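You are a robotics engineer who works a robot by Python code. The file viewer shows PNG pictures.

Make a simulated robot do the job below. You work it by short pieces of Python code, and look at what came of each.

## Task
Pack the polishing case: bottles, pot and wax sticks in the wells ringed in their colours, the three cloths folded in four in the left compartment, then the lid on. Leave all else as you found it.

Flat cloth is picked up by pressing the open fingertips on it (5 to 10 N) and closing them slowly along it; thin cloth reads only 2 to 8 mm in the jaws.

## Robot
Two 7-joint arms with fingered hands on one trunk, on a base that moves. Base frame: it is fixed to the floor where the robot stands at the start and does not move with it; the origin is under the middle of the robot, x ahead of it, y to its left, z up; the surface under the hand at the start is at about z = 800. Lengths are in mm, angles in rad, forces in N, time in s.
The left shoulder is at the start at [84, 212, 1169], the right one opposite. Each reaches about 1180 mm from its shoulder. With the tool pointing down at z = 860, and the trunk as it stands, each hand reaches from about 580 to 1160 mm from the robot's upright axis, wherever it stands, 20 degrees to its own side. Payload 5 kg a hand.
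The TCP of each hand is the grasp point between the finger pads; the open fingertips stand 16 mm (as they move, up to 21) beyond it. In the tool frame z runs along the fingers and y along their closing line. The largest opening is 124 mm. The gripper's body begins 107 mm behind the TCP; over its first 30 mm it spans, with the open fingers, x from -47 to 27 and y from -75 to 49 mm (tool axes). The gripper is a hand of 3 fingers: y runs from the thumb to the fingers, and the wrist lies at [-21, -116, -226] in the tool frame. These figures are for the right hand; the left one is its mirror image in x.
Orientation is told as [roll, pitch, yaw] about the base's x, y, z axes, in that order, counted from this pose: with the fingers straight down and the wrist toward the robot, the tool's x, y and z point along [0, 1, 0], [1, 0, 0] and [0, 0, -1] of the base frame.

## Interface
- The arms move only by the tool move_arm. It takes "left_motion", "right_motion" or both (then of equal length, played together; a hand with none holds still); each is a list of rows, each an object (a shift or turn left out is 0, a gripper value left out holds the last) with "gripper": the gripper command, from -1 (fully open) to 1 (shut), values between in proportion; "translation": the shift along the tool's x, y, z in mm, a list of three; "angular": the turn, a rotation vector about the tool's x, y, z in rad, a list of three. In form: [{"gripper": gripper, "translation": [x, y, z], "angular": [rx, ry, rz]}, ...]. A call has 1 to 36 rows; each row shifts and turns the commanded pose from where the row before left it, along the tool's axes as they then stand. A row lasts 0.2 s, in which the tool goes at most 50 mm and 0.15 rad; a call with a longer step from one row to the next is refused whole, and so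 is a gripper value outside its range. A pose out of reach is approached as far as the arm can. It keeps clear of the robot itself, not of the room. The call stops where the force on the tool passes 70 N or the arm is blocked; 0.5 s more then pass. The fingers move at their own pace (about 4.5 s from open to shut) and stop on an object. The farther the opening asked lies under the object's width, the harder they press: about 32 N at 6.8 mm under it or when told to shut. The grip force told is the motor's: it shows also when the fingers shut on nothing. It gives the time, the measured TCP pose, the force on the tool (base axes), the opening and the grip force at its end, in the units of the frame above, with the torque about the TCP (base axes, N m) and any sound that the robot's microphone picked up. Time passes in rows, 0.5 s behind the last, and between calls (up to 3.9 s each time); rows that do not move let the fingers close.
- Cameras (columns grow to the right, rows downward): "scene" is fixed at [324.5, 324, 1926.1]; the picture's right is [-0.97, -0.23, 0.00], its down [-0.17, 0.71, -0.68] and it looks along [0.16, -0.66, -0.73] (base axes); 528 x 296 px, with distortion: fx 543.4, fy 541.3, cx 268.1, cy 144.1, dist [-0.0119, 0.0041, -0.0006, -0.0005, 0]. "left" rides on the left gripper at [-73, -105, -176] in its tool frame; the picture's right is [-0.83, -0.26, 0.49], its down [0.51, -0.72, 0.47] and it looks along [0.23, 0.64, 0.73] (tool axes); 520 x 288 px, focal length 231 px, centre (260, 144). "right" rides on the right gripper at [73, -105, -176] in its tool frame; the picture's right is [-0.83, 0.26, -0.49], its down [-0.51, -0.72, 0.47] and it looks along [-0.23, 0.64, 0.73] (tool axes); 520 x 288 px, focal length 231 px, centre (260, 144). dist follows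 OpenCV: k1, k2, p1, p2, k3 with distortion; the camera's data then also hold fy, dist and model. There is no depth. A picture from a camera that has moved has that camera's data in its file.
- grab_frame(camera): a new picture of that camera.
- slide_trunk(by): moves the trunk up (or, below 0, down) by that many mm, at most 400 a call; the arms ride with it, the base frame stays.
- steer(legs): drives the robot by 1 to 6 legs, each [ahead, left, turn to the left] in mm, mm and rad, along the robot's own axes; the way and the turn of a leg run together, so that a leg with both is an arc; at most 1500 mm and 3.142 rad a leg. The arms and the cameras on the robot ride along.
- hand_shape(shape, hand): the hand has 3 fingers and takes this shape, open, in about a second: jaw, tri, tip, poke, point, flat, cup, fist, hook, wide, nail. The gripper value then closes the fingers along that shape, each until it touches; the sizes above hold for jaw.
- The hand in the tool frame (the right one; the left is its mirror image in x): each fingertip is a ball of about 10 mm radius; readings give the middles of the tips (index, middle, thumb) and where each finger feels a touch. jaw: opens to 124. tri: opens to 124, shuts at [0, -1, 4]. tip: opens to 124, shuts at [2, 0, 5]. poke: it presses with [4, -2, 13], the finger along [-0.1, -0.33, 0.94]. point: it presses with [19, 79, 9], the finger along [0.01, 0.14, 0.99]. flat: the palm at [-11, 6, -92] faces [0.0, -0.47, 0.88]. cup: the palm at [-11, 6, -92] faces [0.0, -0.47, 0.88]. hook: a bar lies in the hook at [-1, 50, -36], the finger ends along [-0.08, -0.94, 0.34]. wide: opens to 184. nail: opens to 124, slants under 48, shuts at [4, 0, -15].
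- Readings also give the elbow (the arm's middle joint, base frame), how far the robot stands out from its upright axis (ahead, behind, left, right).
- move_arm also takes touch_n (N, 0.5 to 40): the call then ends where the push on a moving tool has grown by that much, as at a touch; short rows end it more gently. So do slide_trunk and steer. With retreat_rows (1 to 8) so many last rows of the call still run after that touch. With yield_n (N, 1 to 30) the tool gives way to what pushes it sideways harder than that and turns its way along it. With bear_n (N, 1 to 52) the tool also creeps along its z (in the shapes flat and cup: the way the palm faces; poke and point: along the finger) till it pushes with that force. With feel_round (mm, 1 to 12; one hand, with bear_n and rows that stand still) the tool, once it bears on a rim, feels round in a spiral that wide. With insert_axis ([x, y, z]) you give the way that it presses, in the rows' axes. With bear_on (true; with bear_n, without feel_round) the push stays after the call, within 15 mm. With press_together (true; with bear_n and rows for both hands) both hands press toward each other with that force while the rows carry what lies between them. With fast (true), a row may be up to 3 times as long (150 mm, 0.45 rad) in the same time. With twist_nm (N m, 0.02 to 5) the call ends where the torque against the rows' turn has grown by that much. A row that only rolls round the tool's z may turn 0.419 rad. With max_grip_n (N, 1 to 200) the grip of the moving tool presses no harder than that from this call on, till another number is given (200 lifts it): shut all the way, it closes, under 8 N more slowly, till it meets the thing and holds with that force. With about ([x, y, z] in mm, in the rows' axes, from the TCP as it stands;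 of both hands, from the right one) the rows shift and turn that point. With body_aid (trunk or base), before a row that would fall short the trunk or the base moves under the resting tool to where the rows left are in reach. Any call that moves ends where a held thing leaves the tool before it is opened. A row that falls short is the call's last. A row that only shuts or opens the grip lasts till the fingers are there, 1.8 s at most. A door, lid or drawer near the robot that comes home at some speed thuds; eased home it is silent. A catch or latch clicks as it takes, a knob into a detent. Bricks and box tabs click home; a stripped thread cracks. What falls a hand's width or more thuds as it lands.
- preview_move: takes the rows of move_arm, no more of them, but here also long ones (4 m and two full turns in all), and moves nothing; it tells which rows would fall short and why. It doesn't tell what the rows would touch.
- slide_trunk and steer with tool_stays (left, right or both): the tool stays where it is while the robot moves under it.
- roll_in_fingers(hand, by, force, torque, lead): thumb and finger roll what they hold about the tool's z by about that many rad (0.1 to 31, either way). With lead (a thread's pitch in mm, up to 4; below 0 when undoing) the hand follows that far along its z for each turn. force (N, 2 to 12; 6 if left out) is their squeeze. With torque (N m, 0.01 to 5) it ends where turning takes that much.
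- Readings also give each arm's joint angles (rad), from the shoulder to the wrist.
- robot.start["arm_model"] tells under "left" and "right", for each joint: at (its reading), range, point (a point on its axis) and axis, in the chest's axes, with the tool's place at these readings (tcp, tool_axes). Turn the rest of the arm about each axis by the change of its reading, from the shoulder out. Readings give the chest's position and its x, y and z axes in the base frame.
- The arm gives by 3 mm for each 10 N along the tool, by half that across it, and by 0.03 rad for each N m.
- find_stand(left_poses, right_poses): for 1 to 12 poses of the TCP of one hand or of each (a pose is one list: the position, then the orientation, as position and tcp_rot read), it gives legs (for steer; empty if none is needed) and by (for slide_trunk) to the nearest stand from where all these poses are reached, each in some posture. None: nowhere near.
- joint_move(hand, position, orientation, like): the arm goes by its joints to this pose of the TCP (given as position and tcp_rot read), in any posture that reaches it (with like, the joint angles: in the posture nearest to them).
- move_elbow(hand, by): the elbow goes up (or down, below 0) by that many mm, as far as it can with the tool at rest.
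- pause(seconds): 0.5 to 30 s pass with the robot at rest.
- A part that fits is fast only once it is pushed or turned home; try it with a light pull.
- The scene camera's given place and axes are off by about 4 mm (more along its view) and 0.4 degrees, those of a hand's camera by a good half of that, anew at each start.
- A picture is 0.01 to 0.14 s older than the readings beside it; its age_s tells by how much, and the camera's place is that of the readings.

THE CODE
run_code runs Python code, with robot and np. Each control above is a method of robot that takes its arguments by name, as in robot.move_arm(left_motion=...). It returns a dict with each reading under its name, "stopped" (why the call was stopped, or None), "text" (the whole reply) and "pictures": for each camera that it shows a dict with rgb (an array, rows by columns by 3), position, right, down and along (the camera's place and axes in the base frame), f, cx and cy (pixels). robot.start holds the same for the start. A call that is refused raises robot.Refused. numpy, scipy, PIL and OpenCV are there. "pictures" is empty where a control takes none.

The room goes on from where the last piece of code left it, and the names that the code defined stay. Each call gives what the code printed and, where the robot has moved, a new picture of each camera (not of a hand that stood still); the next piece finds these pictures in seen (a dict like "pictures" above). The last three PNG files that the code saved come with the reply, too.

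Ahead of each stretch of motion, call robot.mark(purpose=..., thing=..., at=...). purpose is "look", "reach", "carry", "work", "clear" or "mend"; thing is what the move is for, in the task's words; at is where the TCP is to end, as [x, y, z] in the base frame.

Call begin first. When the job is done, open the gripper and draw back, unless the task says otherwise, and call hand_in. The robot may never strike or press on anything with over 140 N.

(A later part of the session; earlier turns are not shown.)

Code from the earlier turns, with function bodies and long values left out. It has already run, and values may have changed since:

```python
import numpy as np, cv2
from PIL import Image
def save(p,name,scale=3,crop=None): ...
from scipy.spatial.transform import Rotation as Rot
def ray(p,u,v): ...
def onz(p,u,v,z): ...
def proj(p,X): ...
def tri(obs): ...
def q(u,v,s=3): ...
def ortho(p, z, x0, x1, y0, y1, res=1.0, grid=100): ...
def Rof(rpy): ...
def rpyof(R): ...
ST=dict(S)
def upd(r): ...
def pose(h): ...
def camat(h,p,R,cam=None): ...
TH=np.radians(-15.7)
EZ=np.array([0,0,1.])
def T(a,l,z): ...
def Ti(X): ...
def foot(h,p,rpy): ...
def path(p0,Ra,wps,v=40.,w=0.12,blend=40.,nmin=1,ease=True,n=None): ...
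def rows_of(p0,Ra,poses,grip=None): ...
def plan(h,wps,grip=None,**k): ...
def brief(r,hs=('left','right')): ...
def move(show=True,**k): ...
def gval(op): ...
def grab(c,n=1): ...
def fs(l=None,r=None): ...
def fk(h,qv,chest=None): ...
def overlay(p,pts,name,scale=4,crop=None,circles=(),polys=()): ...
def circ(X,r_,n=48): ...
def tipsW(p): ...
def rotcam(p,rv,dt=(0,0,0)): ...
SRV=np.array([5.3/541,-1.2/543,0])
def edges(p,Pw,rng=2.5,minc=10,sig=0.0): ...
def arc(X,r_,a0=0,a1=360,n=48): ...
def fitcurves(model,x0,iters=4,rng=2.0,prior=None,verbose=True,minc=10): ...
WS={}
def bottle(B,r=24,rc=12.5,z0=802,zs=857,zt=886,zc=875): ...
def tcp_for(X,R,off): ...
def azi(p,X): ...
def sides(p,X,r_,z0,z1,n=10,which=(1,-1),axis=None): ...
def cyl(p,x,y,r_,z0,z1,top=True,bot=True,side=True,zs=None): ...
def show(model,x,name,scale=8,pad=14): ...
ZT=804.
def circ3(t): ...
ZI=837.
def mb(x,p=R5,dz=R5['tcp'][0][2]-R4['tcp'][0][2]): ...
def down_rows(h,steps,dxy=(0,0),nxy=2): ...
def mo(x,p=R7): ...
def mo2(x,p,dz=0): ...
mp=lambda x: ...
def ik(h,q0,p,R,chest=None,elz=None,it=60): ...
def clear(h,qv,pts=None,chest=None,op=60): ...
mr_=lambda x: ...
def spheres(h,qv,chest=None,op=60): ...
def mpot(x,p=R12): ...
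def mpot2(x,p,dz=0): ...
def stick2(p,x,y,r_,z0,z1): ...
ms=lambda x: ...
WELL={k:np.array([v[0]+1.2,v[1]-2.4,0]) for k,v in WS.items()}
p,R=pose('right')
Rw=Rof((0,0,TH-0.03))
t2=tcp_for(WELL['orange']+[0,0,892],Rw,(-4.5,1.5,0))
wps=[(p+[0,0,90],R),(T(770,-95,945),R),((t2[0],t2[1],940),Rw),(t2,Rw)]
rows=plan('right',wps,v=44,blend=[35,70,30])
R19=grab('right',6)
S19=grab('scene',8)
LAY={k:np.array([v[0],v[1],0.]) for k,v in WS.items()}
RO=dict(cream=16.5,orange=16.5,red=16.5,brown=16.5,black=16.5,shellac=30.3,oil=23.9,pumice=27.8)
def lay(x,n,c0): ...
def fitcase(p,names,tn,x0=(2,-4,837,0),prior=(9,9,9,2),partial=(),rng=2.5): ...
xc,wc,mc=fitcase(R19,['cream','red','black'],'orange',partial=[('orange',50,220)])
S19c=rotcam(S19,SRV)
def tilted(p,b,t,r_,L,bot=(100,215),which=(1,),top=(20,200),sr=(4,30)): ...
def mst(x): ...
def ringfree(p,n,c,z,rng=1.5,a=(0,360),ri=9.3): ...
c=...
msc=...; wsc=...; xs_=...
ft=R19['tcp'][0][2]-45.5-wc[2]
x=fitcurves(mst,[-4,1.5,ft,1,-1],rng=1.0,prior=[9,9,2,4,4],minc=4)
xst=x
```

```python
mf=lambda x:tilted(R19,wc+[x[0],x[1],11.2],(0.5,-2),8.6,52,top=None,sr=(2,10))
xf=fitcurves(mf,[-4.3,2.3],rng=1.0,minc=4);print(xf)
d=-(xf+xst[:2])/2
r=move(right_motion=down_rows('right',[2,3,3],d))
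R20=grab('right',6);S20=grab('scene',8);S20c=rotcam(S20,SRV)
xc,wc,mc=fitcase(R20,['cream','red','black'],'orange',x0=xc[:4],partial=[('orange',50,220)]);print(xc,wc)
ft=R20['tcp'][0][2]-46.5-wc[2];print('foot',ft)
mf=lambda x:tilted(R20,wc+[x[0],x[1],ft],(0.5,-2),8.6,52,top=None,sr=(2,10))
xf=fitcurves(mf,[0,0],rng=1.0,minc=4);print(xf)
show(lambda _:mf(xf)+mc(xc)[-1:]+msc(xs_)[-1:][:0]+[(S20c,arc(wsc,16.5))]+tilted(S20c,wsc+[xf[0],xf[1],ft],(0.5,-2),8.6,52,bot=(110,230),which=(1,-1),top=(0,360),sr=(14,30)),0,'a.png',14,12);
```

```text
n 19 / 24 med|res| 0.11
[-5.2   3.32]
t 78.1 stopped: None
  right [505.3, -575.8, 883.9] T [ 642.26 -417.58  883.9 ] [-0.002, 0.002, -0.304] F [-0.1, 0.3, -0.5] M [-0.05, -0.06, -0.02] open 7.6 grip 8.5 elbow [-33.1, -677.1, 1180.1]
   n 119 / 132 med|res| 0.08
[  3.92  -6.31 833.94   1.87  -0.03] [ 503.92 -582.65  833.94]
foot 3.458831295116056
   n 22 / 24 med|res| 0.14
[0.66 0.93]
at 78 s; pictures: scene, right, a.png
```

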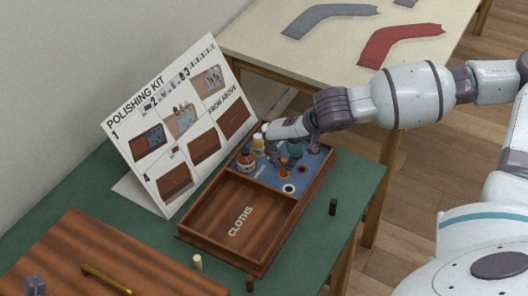

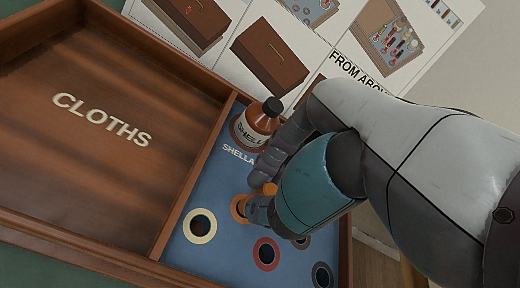

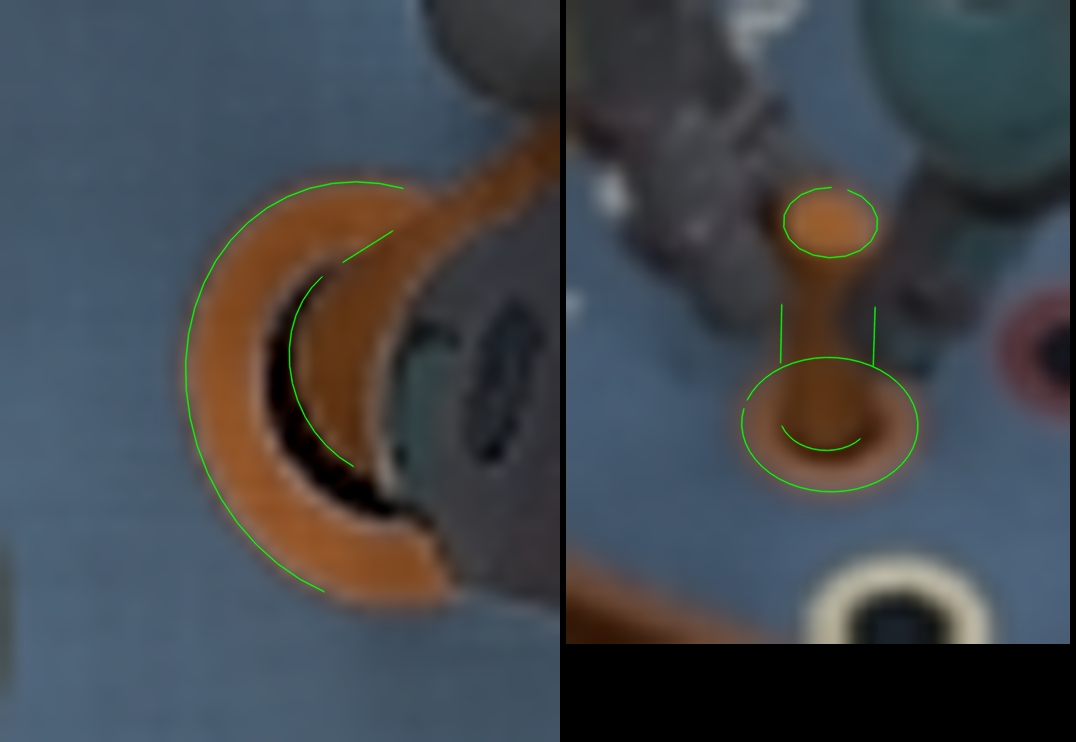

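```python
def ins_rows(h,steps,dxy,tilt=(0,0)):
    p,R=pose(h);out=[]
    for i,s in enumerate(steps):
        d=np.array([0,0,-s],float)
        if i<2: d[:2]=np.array(dxy)/2
        elif i>3: d[:2]=-np.array(tilt)/50*s
        out.append(dict(translation=[float(x) for x in R.T@d]))
    return out
r=move(right_motion=ins_rows('right',[1,1.2,1.2,1.2,1.4,1.6,2,2.5,2.5,2.5,2,1.5,1.2,1,1,1],(-0.7,-0.7),(0.5,-2)),touch_n=2.5)
R21=grab('right',4);S21=grab('scene',6);save(R21,'a.png',10,(190,160,320,270));save(S21,'b.png',12,(255,130,325,200))
```

```text
t 81.6 stopped: None
  right [504.2, -575.7, 860.3] T [ 641.17 -417.78  860.3 ] [-0.002, 0.0, -0.304] F [0.1, 0.3, 2.2] M [-0.05, 0.03, -0.01] open 7.6 grip 7.5 elbow [-28.7, -678.1, 1181.0]
at 82 s; pictures: scene, right, a.png, b.png
```

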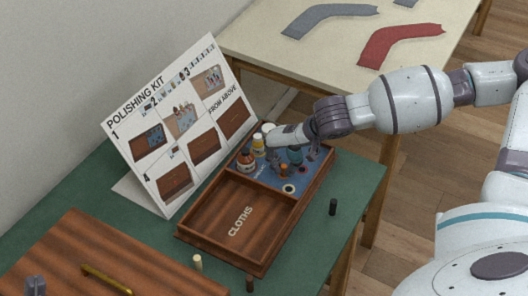

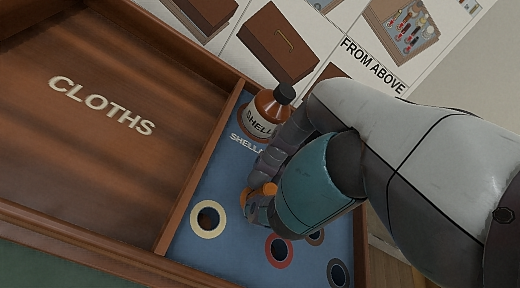

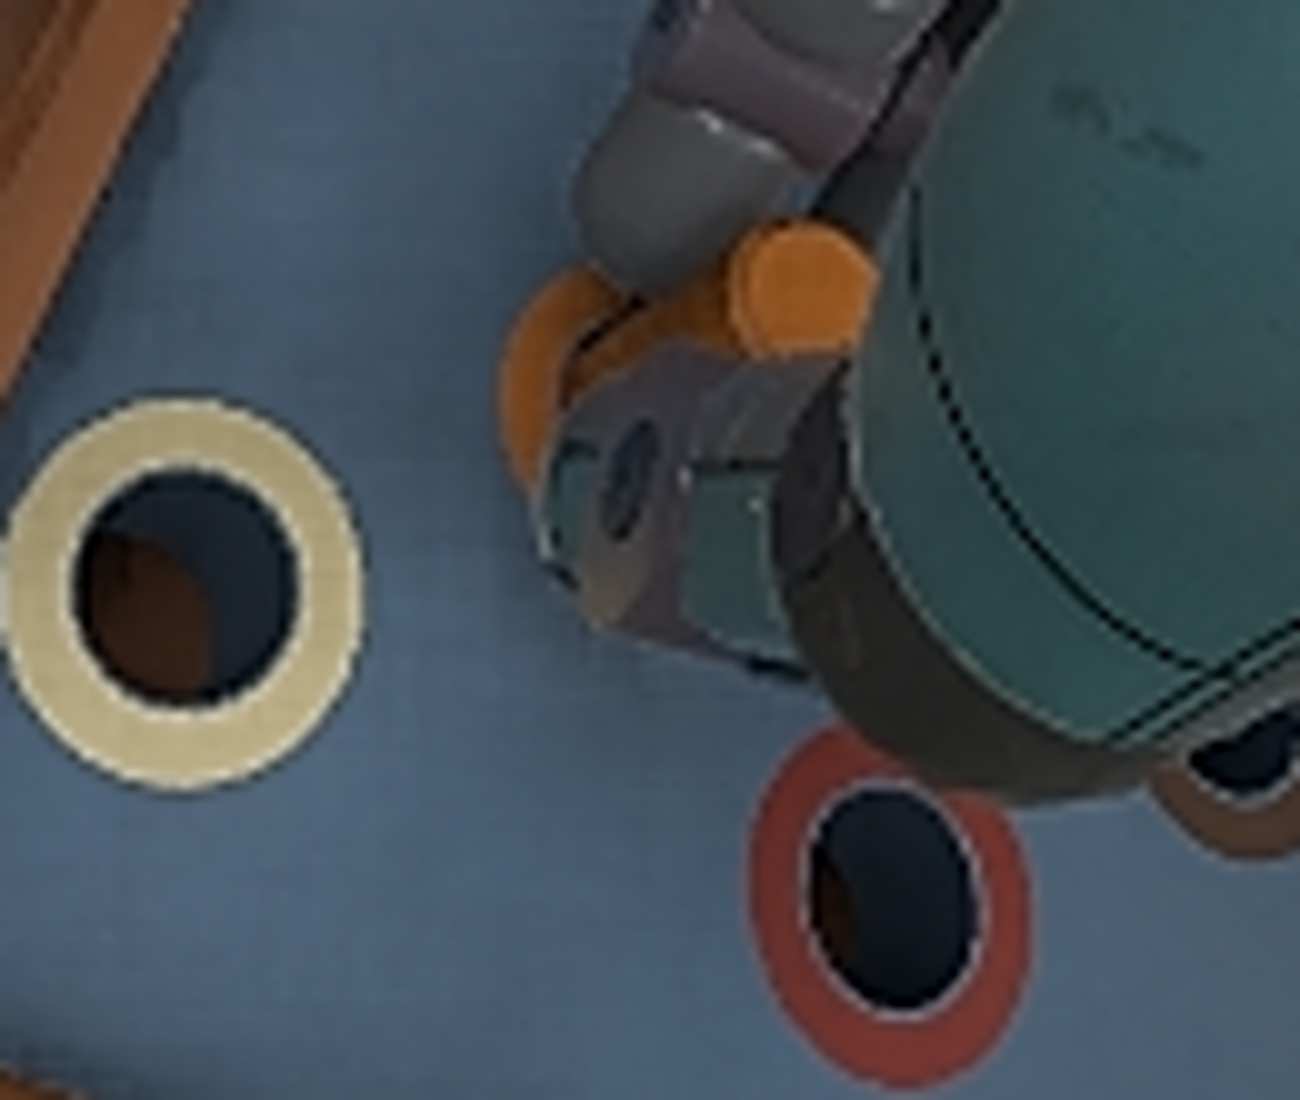

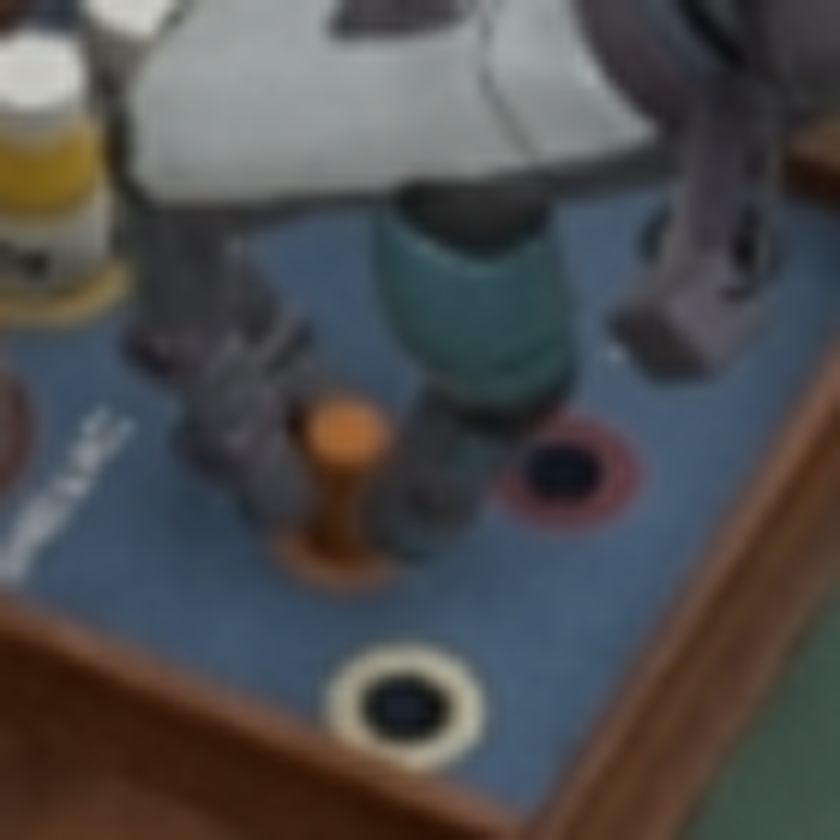

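```python
STK=dict(cream=np.array([635.3,-275.2,0]),brown=np.array([507.3,-255.6,0]),black=np.array([363.2,-506.8,0]),red=np.array([450.4,-150.4,0]))
GO=(-6.2,1.8,0)
def release(name,op=26):
    p,R=pose('right');robot.mark(purpose='clear',thing=name+' wax stick',at=[float(x) for x in p+[0,0,60]])
    move(right_motion=[dict(gripper=gval(op))],show=False)
def approach(name,Rg,via,lift=60,blend=None):
    global RA,XS
    tgt=tcp_for(STK[name]+[0,0,902],Rg,GO)
    robot.mark(purpose='reach',thing=name+' wax stick',at=[float(tgt[0]),float(tgt[1]),850])
    p,R=pose('right')
    wps=([(p+[0,0,lift],R)] if lift else [])+[(v,Rg) for v in via]+[((tgt[0],tgt[1],925),Rg),(tgt,Rg)]
    rows=plan('right',wps,v=42,blend=blend or 28)
    for i,x in enumerate(rows): x['gripper']=gval(26 if (i<2 and lift) else 40)
    pv=robot.preview_move(right_motion=rows)['text']
    if 'every row' not in pv: print(pv);return
    move(right_motion=rows)
    RA=grab('right',5)
    ms=lambda x:stick2(RA,x[0],x[1],8.7,ZT,x[2])+sides(RA,x[:2],8.7,808,835,which=(-1,))
    XS=fitcurves(ms,[*STK[name][:2],856],rng=3,minc=5,iters=5);print(name,XS,XS[:2]-STK[name][:2]);show(ms,XS,'a.png',10,40)
release('orange')
Rg=Rof((0,0,TH))
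approach('cream',Rg,[T(670,-200,935)])
```

```text
t 85.9 stopped: None
  right [635.6, -268.7, 903.3] T [684.6  -86.68 903.3 ] [0.002, -0.003, -0.272] F [0.4, 0.1, 0.2] M [-0.01, 0.07, 0.0] open 40.1 grip 0.1 elbow [295.9, -642.1, 1146.9]
   n 52 / 56 med|res| 0.22
cream [ 636.27 -276.97  856.2 ] [ 0.97 -1.77]
at 86 s; pictures: scene, right, a.png
```

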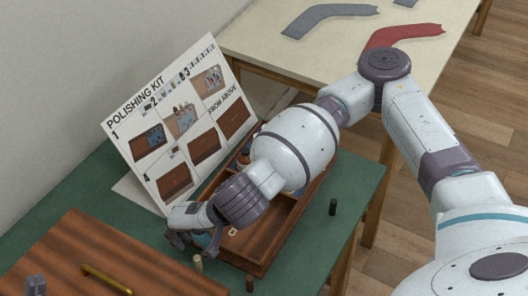

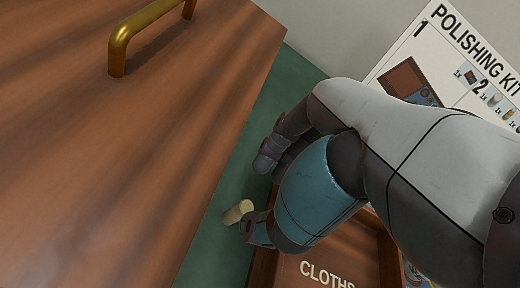

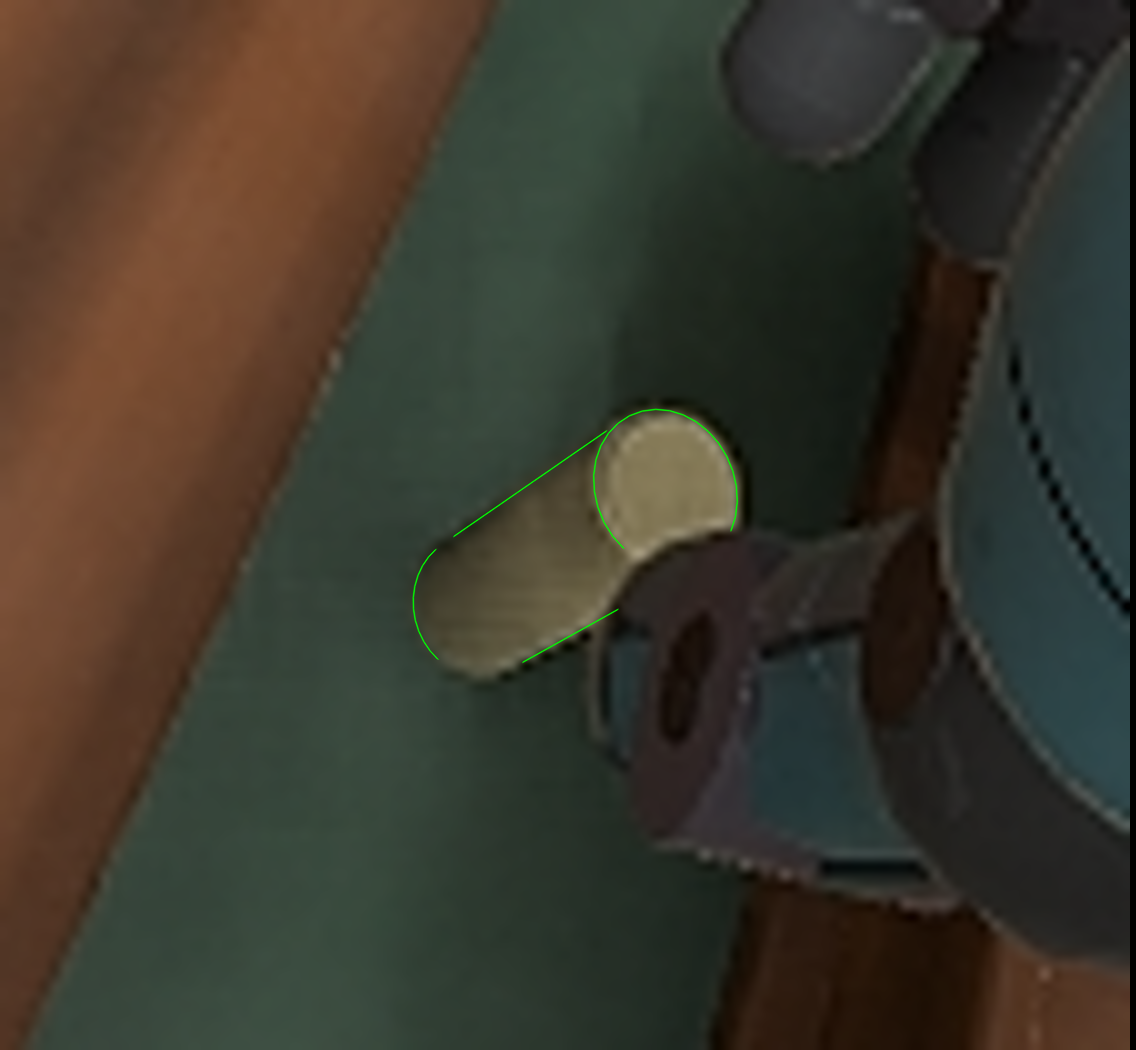

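```python
WELL={n:lay(xc,n,LAY['orange']) for n in LAY};XC0=xc.copy()
def grasp_stick(Rg):
    global ZG
    tgt=tcp_for((XS[0],XS[1],850),Rg,GO)
    rows=plan('right',[((tgt[0],tgt[1],878),Rg),(tgt,Rg)],grip=gval(30),v=18,blend=12)
    rows+=[dict(gripper=1.0),dict(gripper=1.0)]
    move(right_motion=rows,max_grip_n=8);ZG=ST['right_position'][2]
    print(ST['right_fingertips'],ST.get('right_touch'))
    return len(ST.get('right_touch',[]))>=2 and ST['right_opening']>5
def measure_foot(name,rings,partial=True,x0=None):
    global RW,SW,XF,XT,WC
    RW=grab('right',6);SW=rotcam(grab('scene',8),SRV)
    w=WELL[name];x0=x0 or (w[0]-LAY[name][0],w[1]-LAY[name][1],w[2],XC0[3])
    xc,WC,mc=fitcase(RW,rings,name,x0=x0,prior=(9,9,2 if len(rings)>1 else 1,0.5),partial=[(name,50,220)]);print('case',xc,WC)
    ft=RW['tcp'][0][2]-(ZG-803.5)-WC[2]
    c=RW['tcp'][0]+RW['tcp'][1]@np.array([-5.8,1.8,ZG-803.5])-WC
    mf=lambda x:tilted(RW,WC+[x[0],x[1],ft],(0,0),8.6,52,top=None,sr=(2,10))
    XF=fitcurves(mf,c[:2],rng=1.5,minc=4);print('foot height',ft,'predicted',c[:2],'fit',XF)
    mt=lambda x:tilted(RW,WC+[XF[0],XF[1],ft],x,8.6,52,top=(40,190),sr=(2,10))[-1:]
    XT=fitcurves(mt,[0,0],rng=1.5,minc=4);print('tilt',XT)
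    ws=LAY[name]+Rot.from_rotvec([0,0,0.0173]).apply(LAY[name]-LAY['orange'])-(LAY[name]-LAY['orange'])+[3.88,-2.3,835]
    show(lambda _:mf(XF)+mt(XT)+mc(xc)[-1:]+[(SW,arc(ws,16.5))]+tilted(SW,ws+[XF[0],XF[1],ft],XT,8.6,52,bot=(110,230),which=(1,-1),top=(0,360),sr=(14,30)),0,'a.png',14,12)
def carry_stick(name,Rw,via,lift=75,h=6,blend=None):
    w=WELL[name];t2=tcp_for((w[0],w[1],w[2]+ZG-803.5+h),Rw,(-5.8,1.8,0))
    robot.mark(purpose='carry',thing=name+' wax stick',at=[float(t2[0]),float(t2[1]),860])
    p,R=pose('right')
    rows=plan('right',[(p+[0,0,lift],R)]+[(v,Rw) for v in via]+[((t2[0],t2[1],932),Rw),(t2,Rw)],v=40,blend=blend or 25)
    pv=robot.preview_move(right_motion=rows)['text']
    if 'every row' not in pv: print(pv);return
    move(right_motion=rows);print(ST['right_fingertips'],ST.get('right_touch'))
if grasp_stick(Rg):
    carry_stick('cream',Rg,[],lift=80)
    measure_foot('cream',['red'])
```

```text
t 89.4 stopped: None
  right [636.7, -270.7, 849.4] T [686.2  -88.31 849.4 ] [0.002, -0.003, -0.274] F [0.1, 0.1, 0.2] M [-0.03, -0.02, 0.0] open 8.4 grip 5.5 elbow [296.0, -639.9, 1124.9]
[[8.7, 9.4, 4.2], [-15.8, 12.9, 5.1], [1.3, -16.7, 2.6]] [[1.3, 3.6, 4.9], [-11.6, 6.4, 5.2], [-3.3, -8.1, 3.9]]
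t 92.6 stopped: None
  right [480.1, -530.5, 886.8] T [ 605.74 -380.79  886.8 ] [0.004, 0.002, -0.279] F [-0.2, 0.0, 0.5] M [0.0, 0.02, 0.0] open 6.7 grip 8.3 elbow [-46.9, -672.9, 1180.9]
[[8.3, 8.5, 5.2], [-15.8, 12.9, 5.1], [0.0, -16.1, 2.8]] [[1.7, 4.0, 4.8], [-11.3, 6.6, 4.6], [-2.2, -9.7, 3.8]]
   n 47 / 60 med|res| 0.09
case [  3.17  -6.77 833.9    2.32   0.06] [ 481.01 -537.33  833.9 ]
   n 22 / 24 med|res| 0.06
foot height 6.995919684772389 predicted [-0.81  0.96] fit [-2.6  0.4]
   n 17 / 18 med|res| 0.06
tilt [ 1.11 -1.43]
at 93 s; pictures: scene, right, a.png
```

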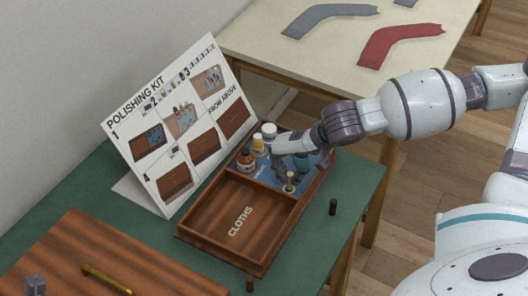

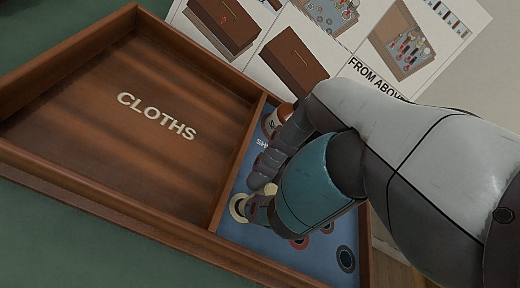

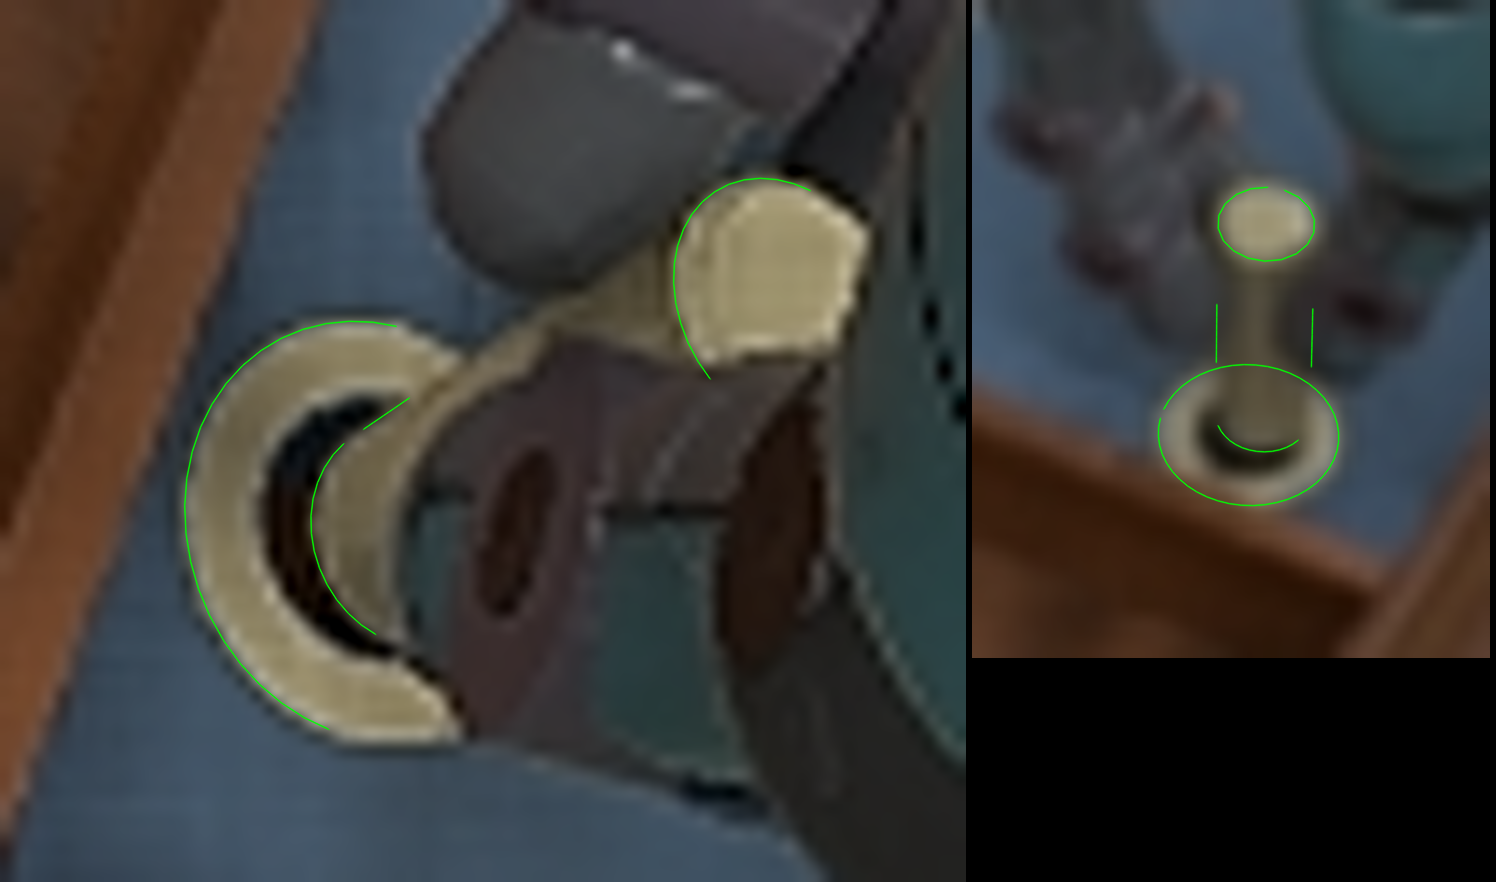

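```python
def insert_stick():
    h=ST['right_position'][2]-(ZG-803.5)-WC[2]
    a=max(h-3,0.6)
    steps=[a/2,a/2,1.1,1.2,1.2,1.4,1.6,2,2.5,2.5,2.5,2,1.5,1.2,1,1,1]
    move(right_motion=ins_rows('right',steps,-XF,XT),touch_n=2.5)
    print('rise over grasp height',ST['right_position'][2]-ZG)
    R_=grab('right',3);S_=grab('scene',5)
    a=cv2.resize(R_['rgb'][150:270,200:320],None,fx=7,fy=7,interpolation=cv2.INTER_CUBIC);b=cv2.resize(S_['rgb'][120:204,250:334],None,fx=10,fy=10,interpolation=cv2.INTER_CUBIC)
    Image.fromarray(np.hstack([a,b])).save('a.png')
insert_stick()
```

```text
t 96.3 stopped: None
  right [482.1, -531.0, 859.3] T [ 607.8  -380.73  859.3 ] [0.004, 0.002, -0.281] F [-0.4, 0.7, 1.4] M [-0.06, -0.02, -0.03] open 8.6 grip 5.5 elbow [-38.0, -675.1, 1181.9]
rise over grasp height 9.899999999999977
at 96 s; pictures: scene, right, a.png
```

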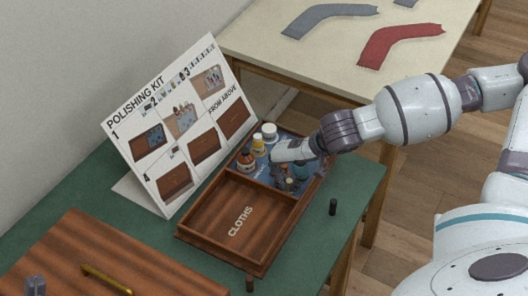

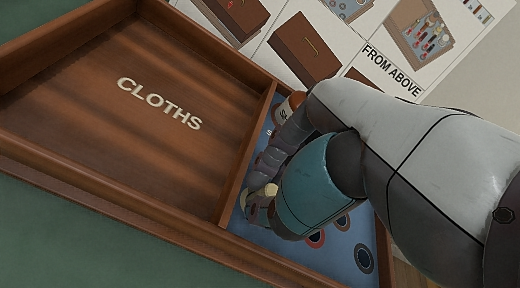

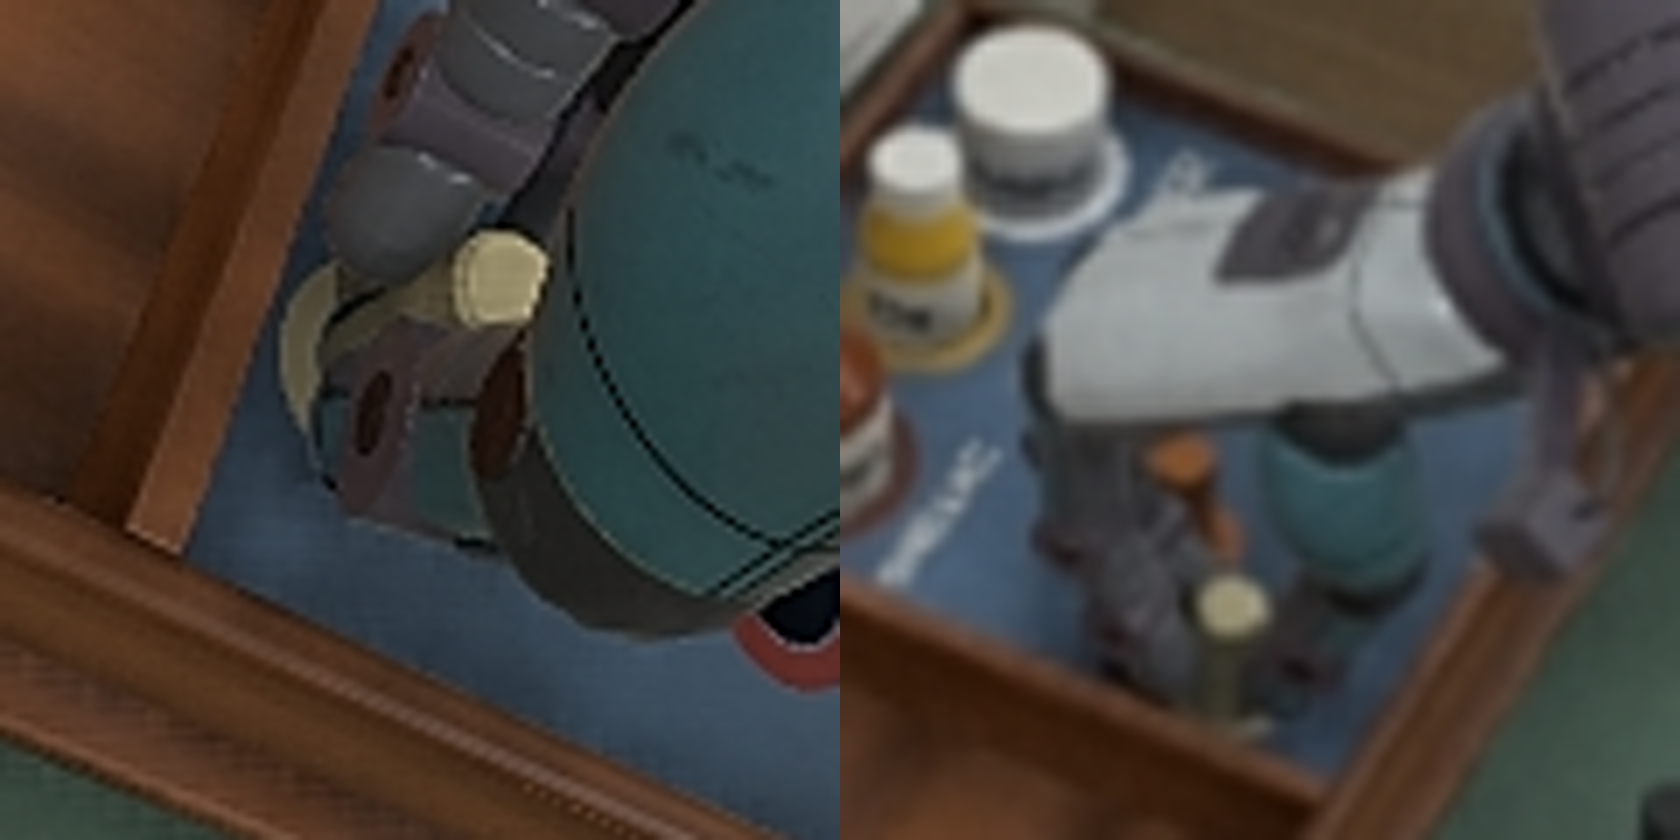

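```python
release('cream',22)
p,R=pose('right')
move(right_motion=plan('right',[(p+[0,0,68],R)],v=30))
robot.mark(purpose='reach',thing='brown wax stick',at=[508,-250,850])
r=upd(robot.slide_trunk(by=200,tool_stays='right'));brief(r,['right'])
approach('brown',Rg,[],lift=0)
```

```text
t 98.9 stopped: None
  right [481.6, -531.0, 927.4] T [ 607.32 -380.87  927.4 ] [0.002, 0.002, -0.281] F [0.0, -0.1, 0.1] M [0.01, 0.0, 0.01] open 21.2 grip 0.0 elbow [-51.1, -672.0, 1182.0]
t 102.6 stopped: None
  right [481.4, -531.2, 925.0] T [ 607.18 -381.11  925.  ] [-0.005, 0.008, -0.283] F [0.1, -0.1, 0.1] M [0.01, 0.02, 0.01] open 21.2 grip 0.0 elbow [13.0, -691.1, 1357.1]
t 104.9 stopped: None
  right [506.0, -249.1, 904.7] T [ 554.53 -102.88  904.7 ] [0.005, -0.005, -0.269] F [0.0, 0.4, 0.1] M [-0.07, 0.0, -0.03] open 37.6 grip 0.1 elbow [262.0, -614.0, 1330.8]
   n 53 / 56 med|res| 0.23
brown [ 508.6  -254.5   856.62] [1.3 1.1]
at 105 s; pictures: scene, right, left, a.png
```

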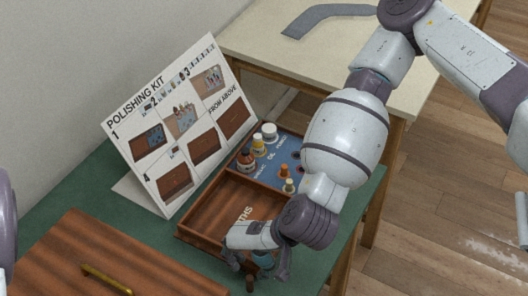

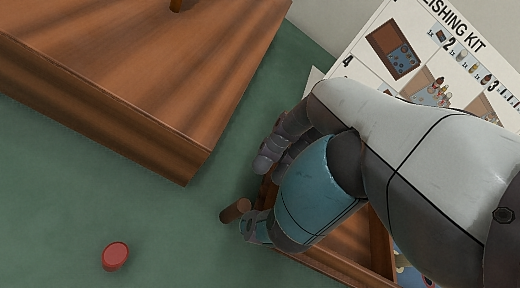

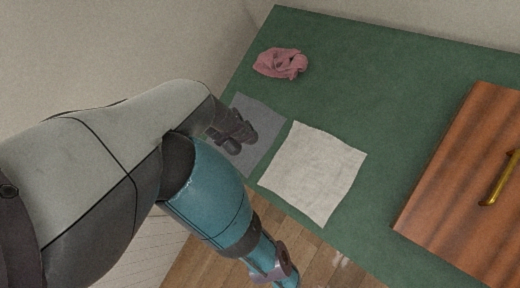

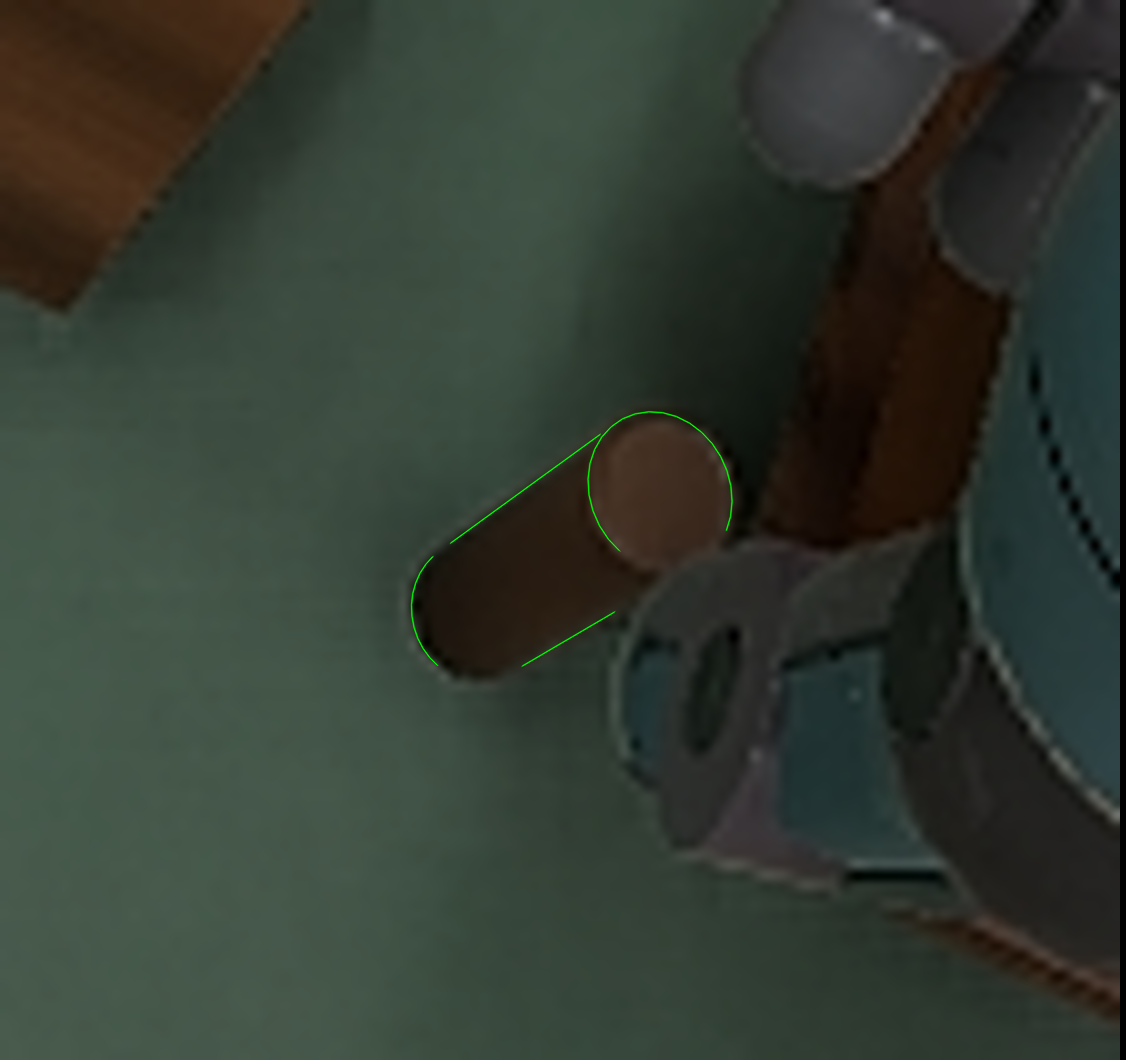

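```python
c=onz(RA,116,255,857);mr_=lambda x:[(RA,arc((x[0],x[1],856.5),8.6))];xr_=fitcurves(mr_,c[:2],rng=3);print('red',xr_);STK['red']=np.array([xr_[0],xr_[1],0])
if grasp_stick(Rg):
    carry_stick('brown',Rg,[],lift=84)
    measure_foot('brown',['red','black'])
```

```text
n 41 / 48 med|res| 0.32
red [ 448.33 -149.83]
t 108.1 stopped: None
  right [508.9, -247.5, 850.8] T [ 556.89 -100.56  850.8 ] [0.0, 0.001, -0.278] F [-0.2, 0.2, 0.9] M [0.0, -0.04, 0.02] open 6.1 grip 5.4 elbow [277.9, -598.9, 1305.1]
[[8.5, 7.4, 4.8], [-17.0, 11.8, 4.7], [0.8, -16.2, 4.0]] [[2.4, 4.3, 4.5], [-10.9, 6.4, 6.1], [-1.8, -8.9, 3.3]]
t 111.7 stopped: None
  right [484.6, -649.9, 886.7] T [ 642.38 -494.52  886.7 ] [0.0, -0.002, -0.267] F [-0.3, 0.4, 0.1] M [-0.07, -0.03, -0.03] open 6.3 grip 5.7 elbow [2.0, -691.0, 1357.9]
[[8.0, 8.7, 4.8], [-14.7, 12.1, 4.5], [-0.1, -16.8, 3.3]] [[2.4, 5.1, 4.9], [-10.7, 5.5, 5.5], [-1.4, -9.1, 4.3]]
   n 96 / 96 med|res| 0.08
case [  7.19  -6.09 833.85   1.43  -0.08] [ 486.24 -655.66  833.85]
   n 22 / 24 med|res| 0.15
foot height 5.550763116875146 predicted [-1.34 -0.33] fit [-2.9  -0.93]
   n 16 / 18 med|res| 0.30
tilt [ 0.19 -0.34]
at 112 s; pictures: scene, right, a.png
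```

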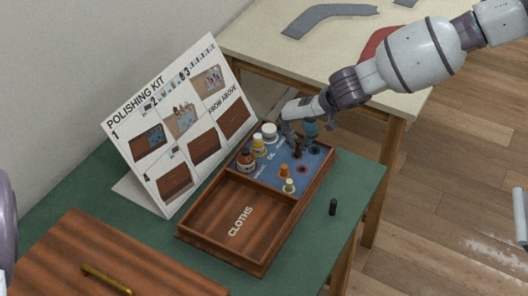

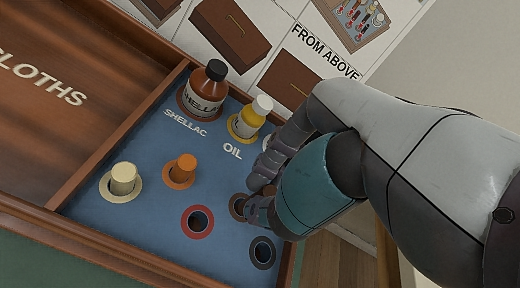

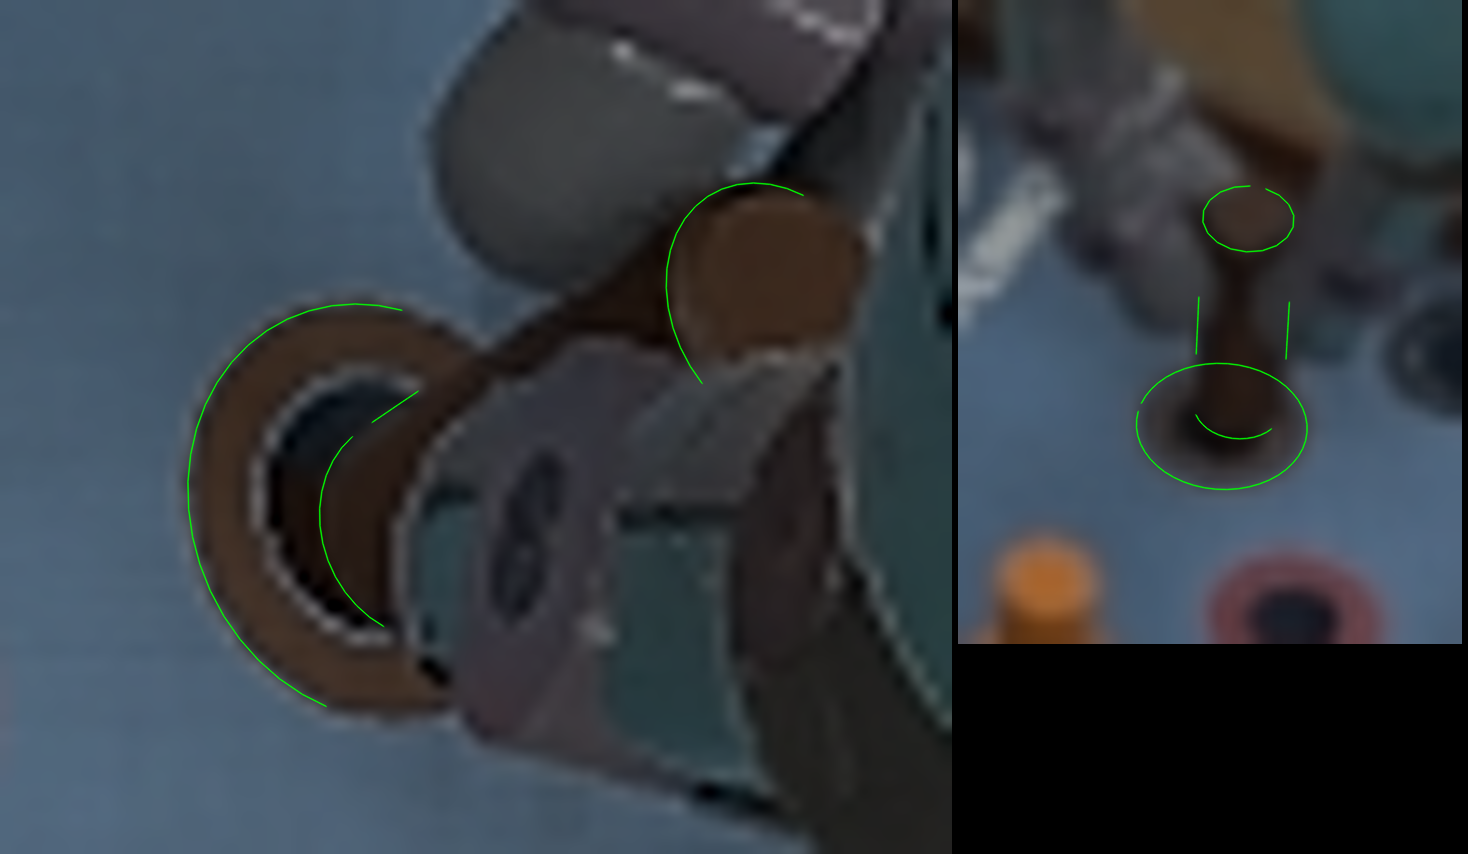

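```python
DW=WC-WELL['brown'];print(DW)
insert_stick()
```

```text
[ 1.9   0.6  -0.09]
t 115.6 stopped: None
  right [488.7, -648.8, 861.0] T [ 646.03 -492.35  861.  ] [0.0, -0.002, -0.267] F [-1.1, 0.5, 1.7] M [-0.02, -0.05, -0.01] open 6.3 grip 5.4 elbow [24.0, -691.2, 1356.0]
rise over grasp height 10.200000000000045
at 116 s; pictures: scene, right, a.png
```

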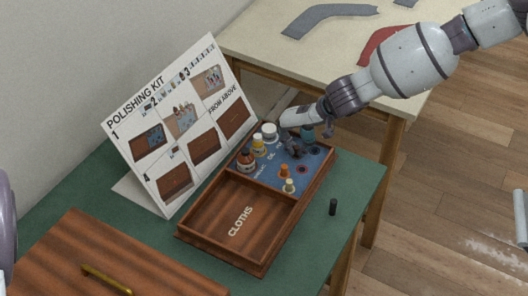

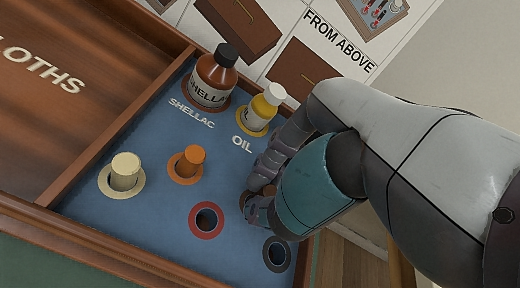

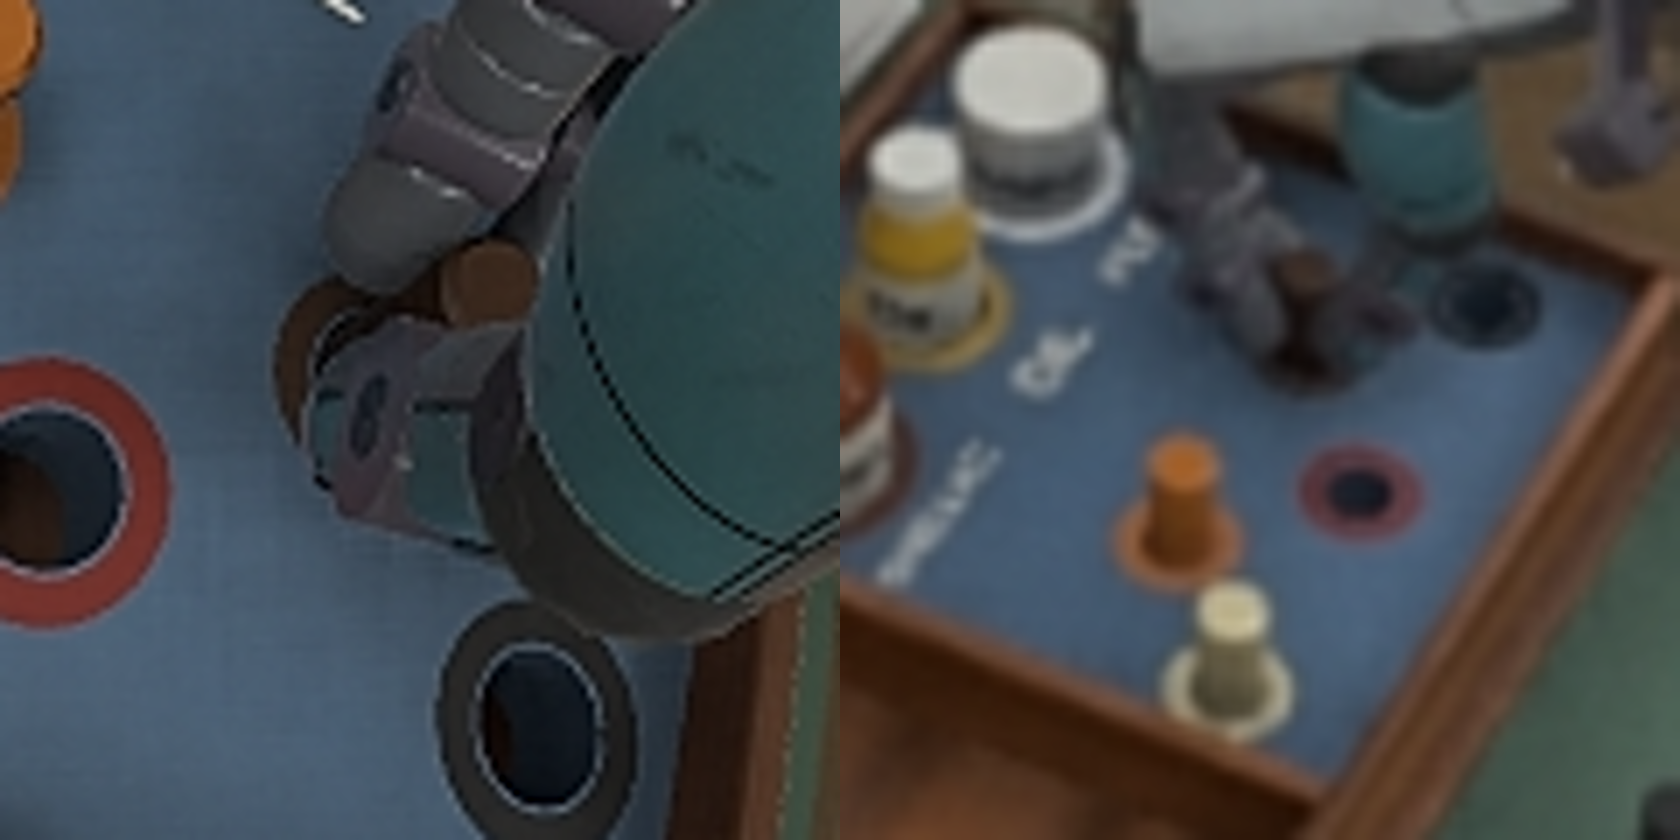

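```python
for n in WELL: WELL[n]=WELL[n]+DW+np.array([1.6,0.6,0])
release('brown',22)
approach('black',Rg,[],lift=55)
```

```text
t 119.2 stopped: None
  right [363.5, -500.0, 902.6] T [ 485.24 -382.98  902.6 ] [0.003, -0.002, -0.277] F [-0.1, 0.3, 0.2] M [-0.06, 0.0, -0.02] open 39.3 grip 0.0 elbow [-71.9, -685.0, 1366.9]
   n 55 / 56 med|res| 0.08
black [ 363.65 -508.9   856.11] [ 0.45 -2.1 ]
at 119 s; pictures: scene, right, a.png
```

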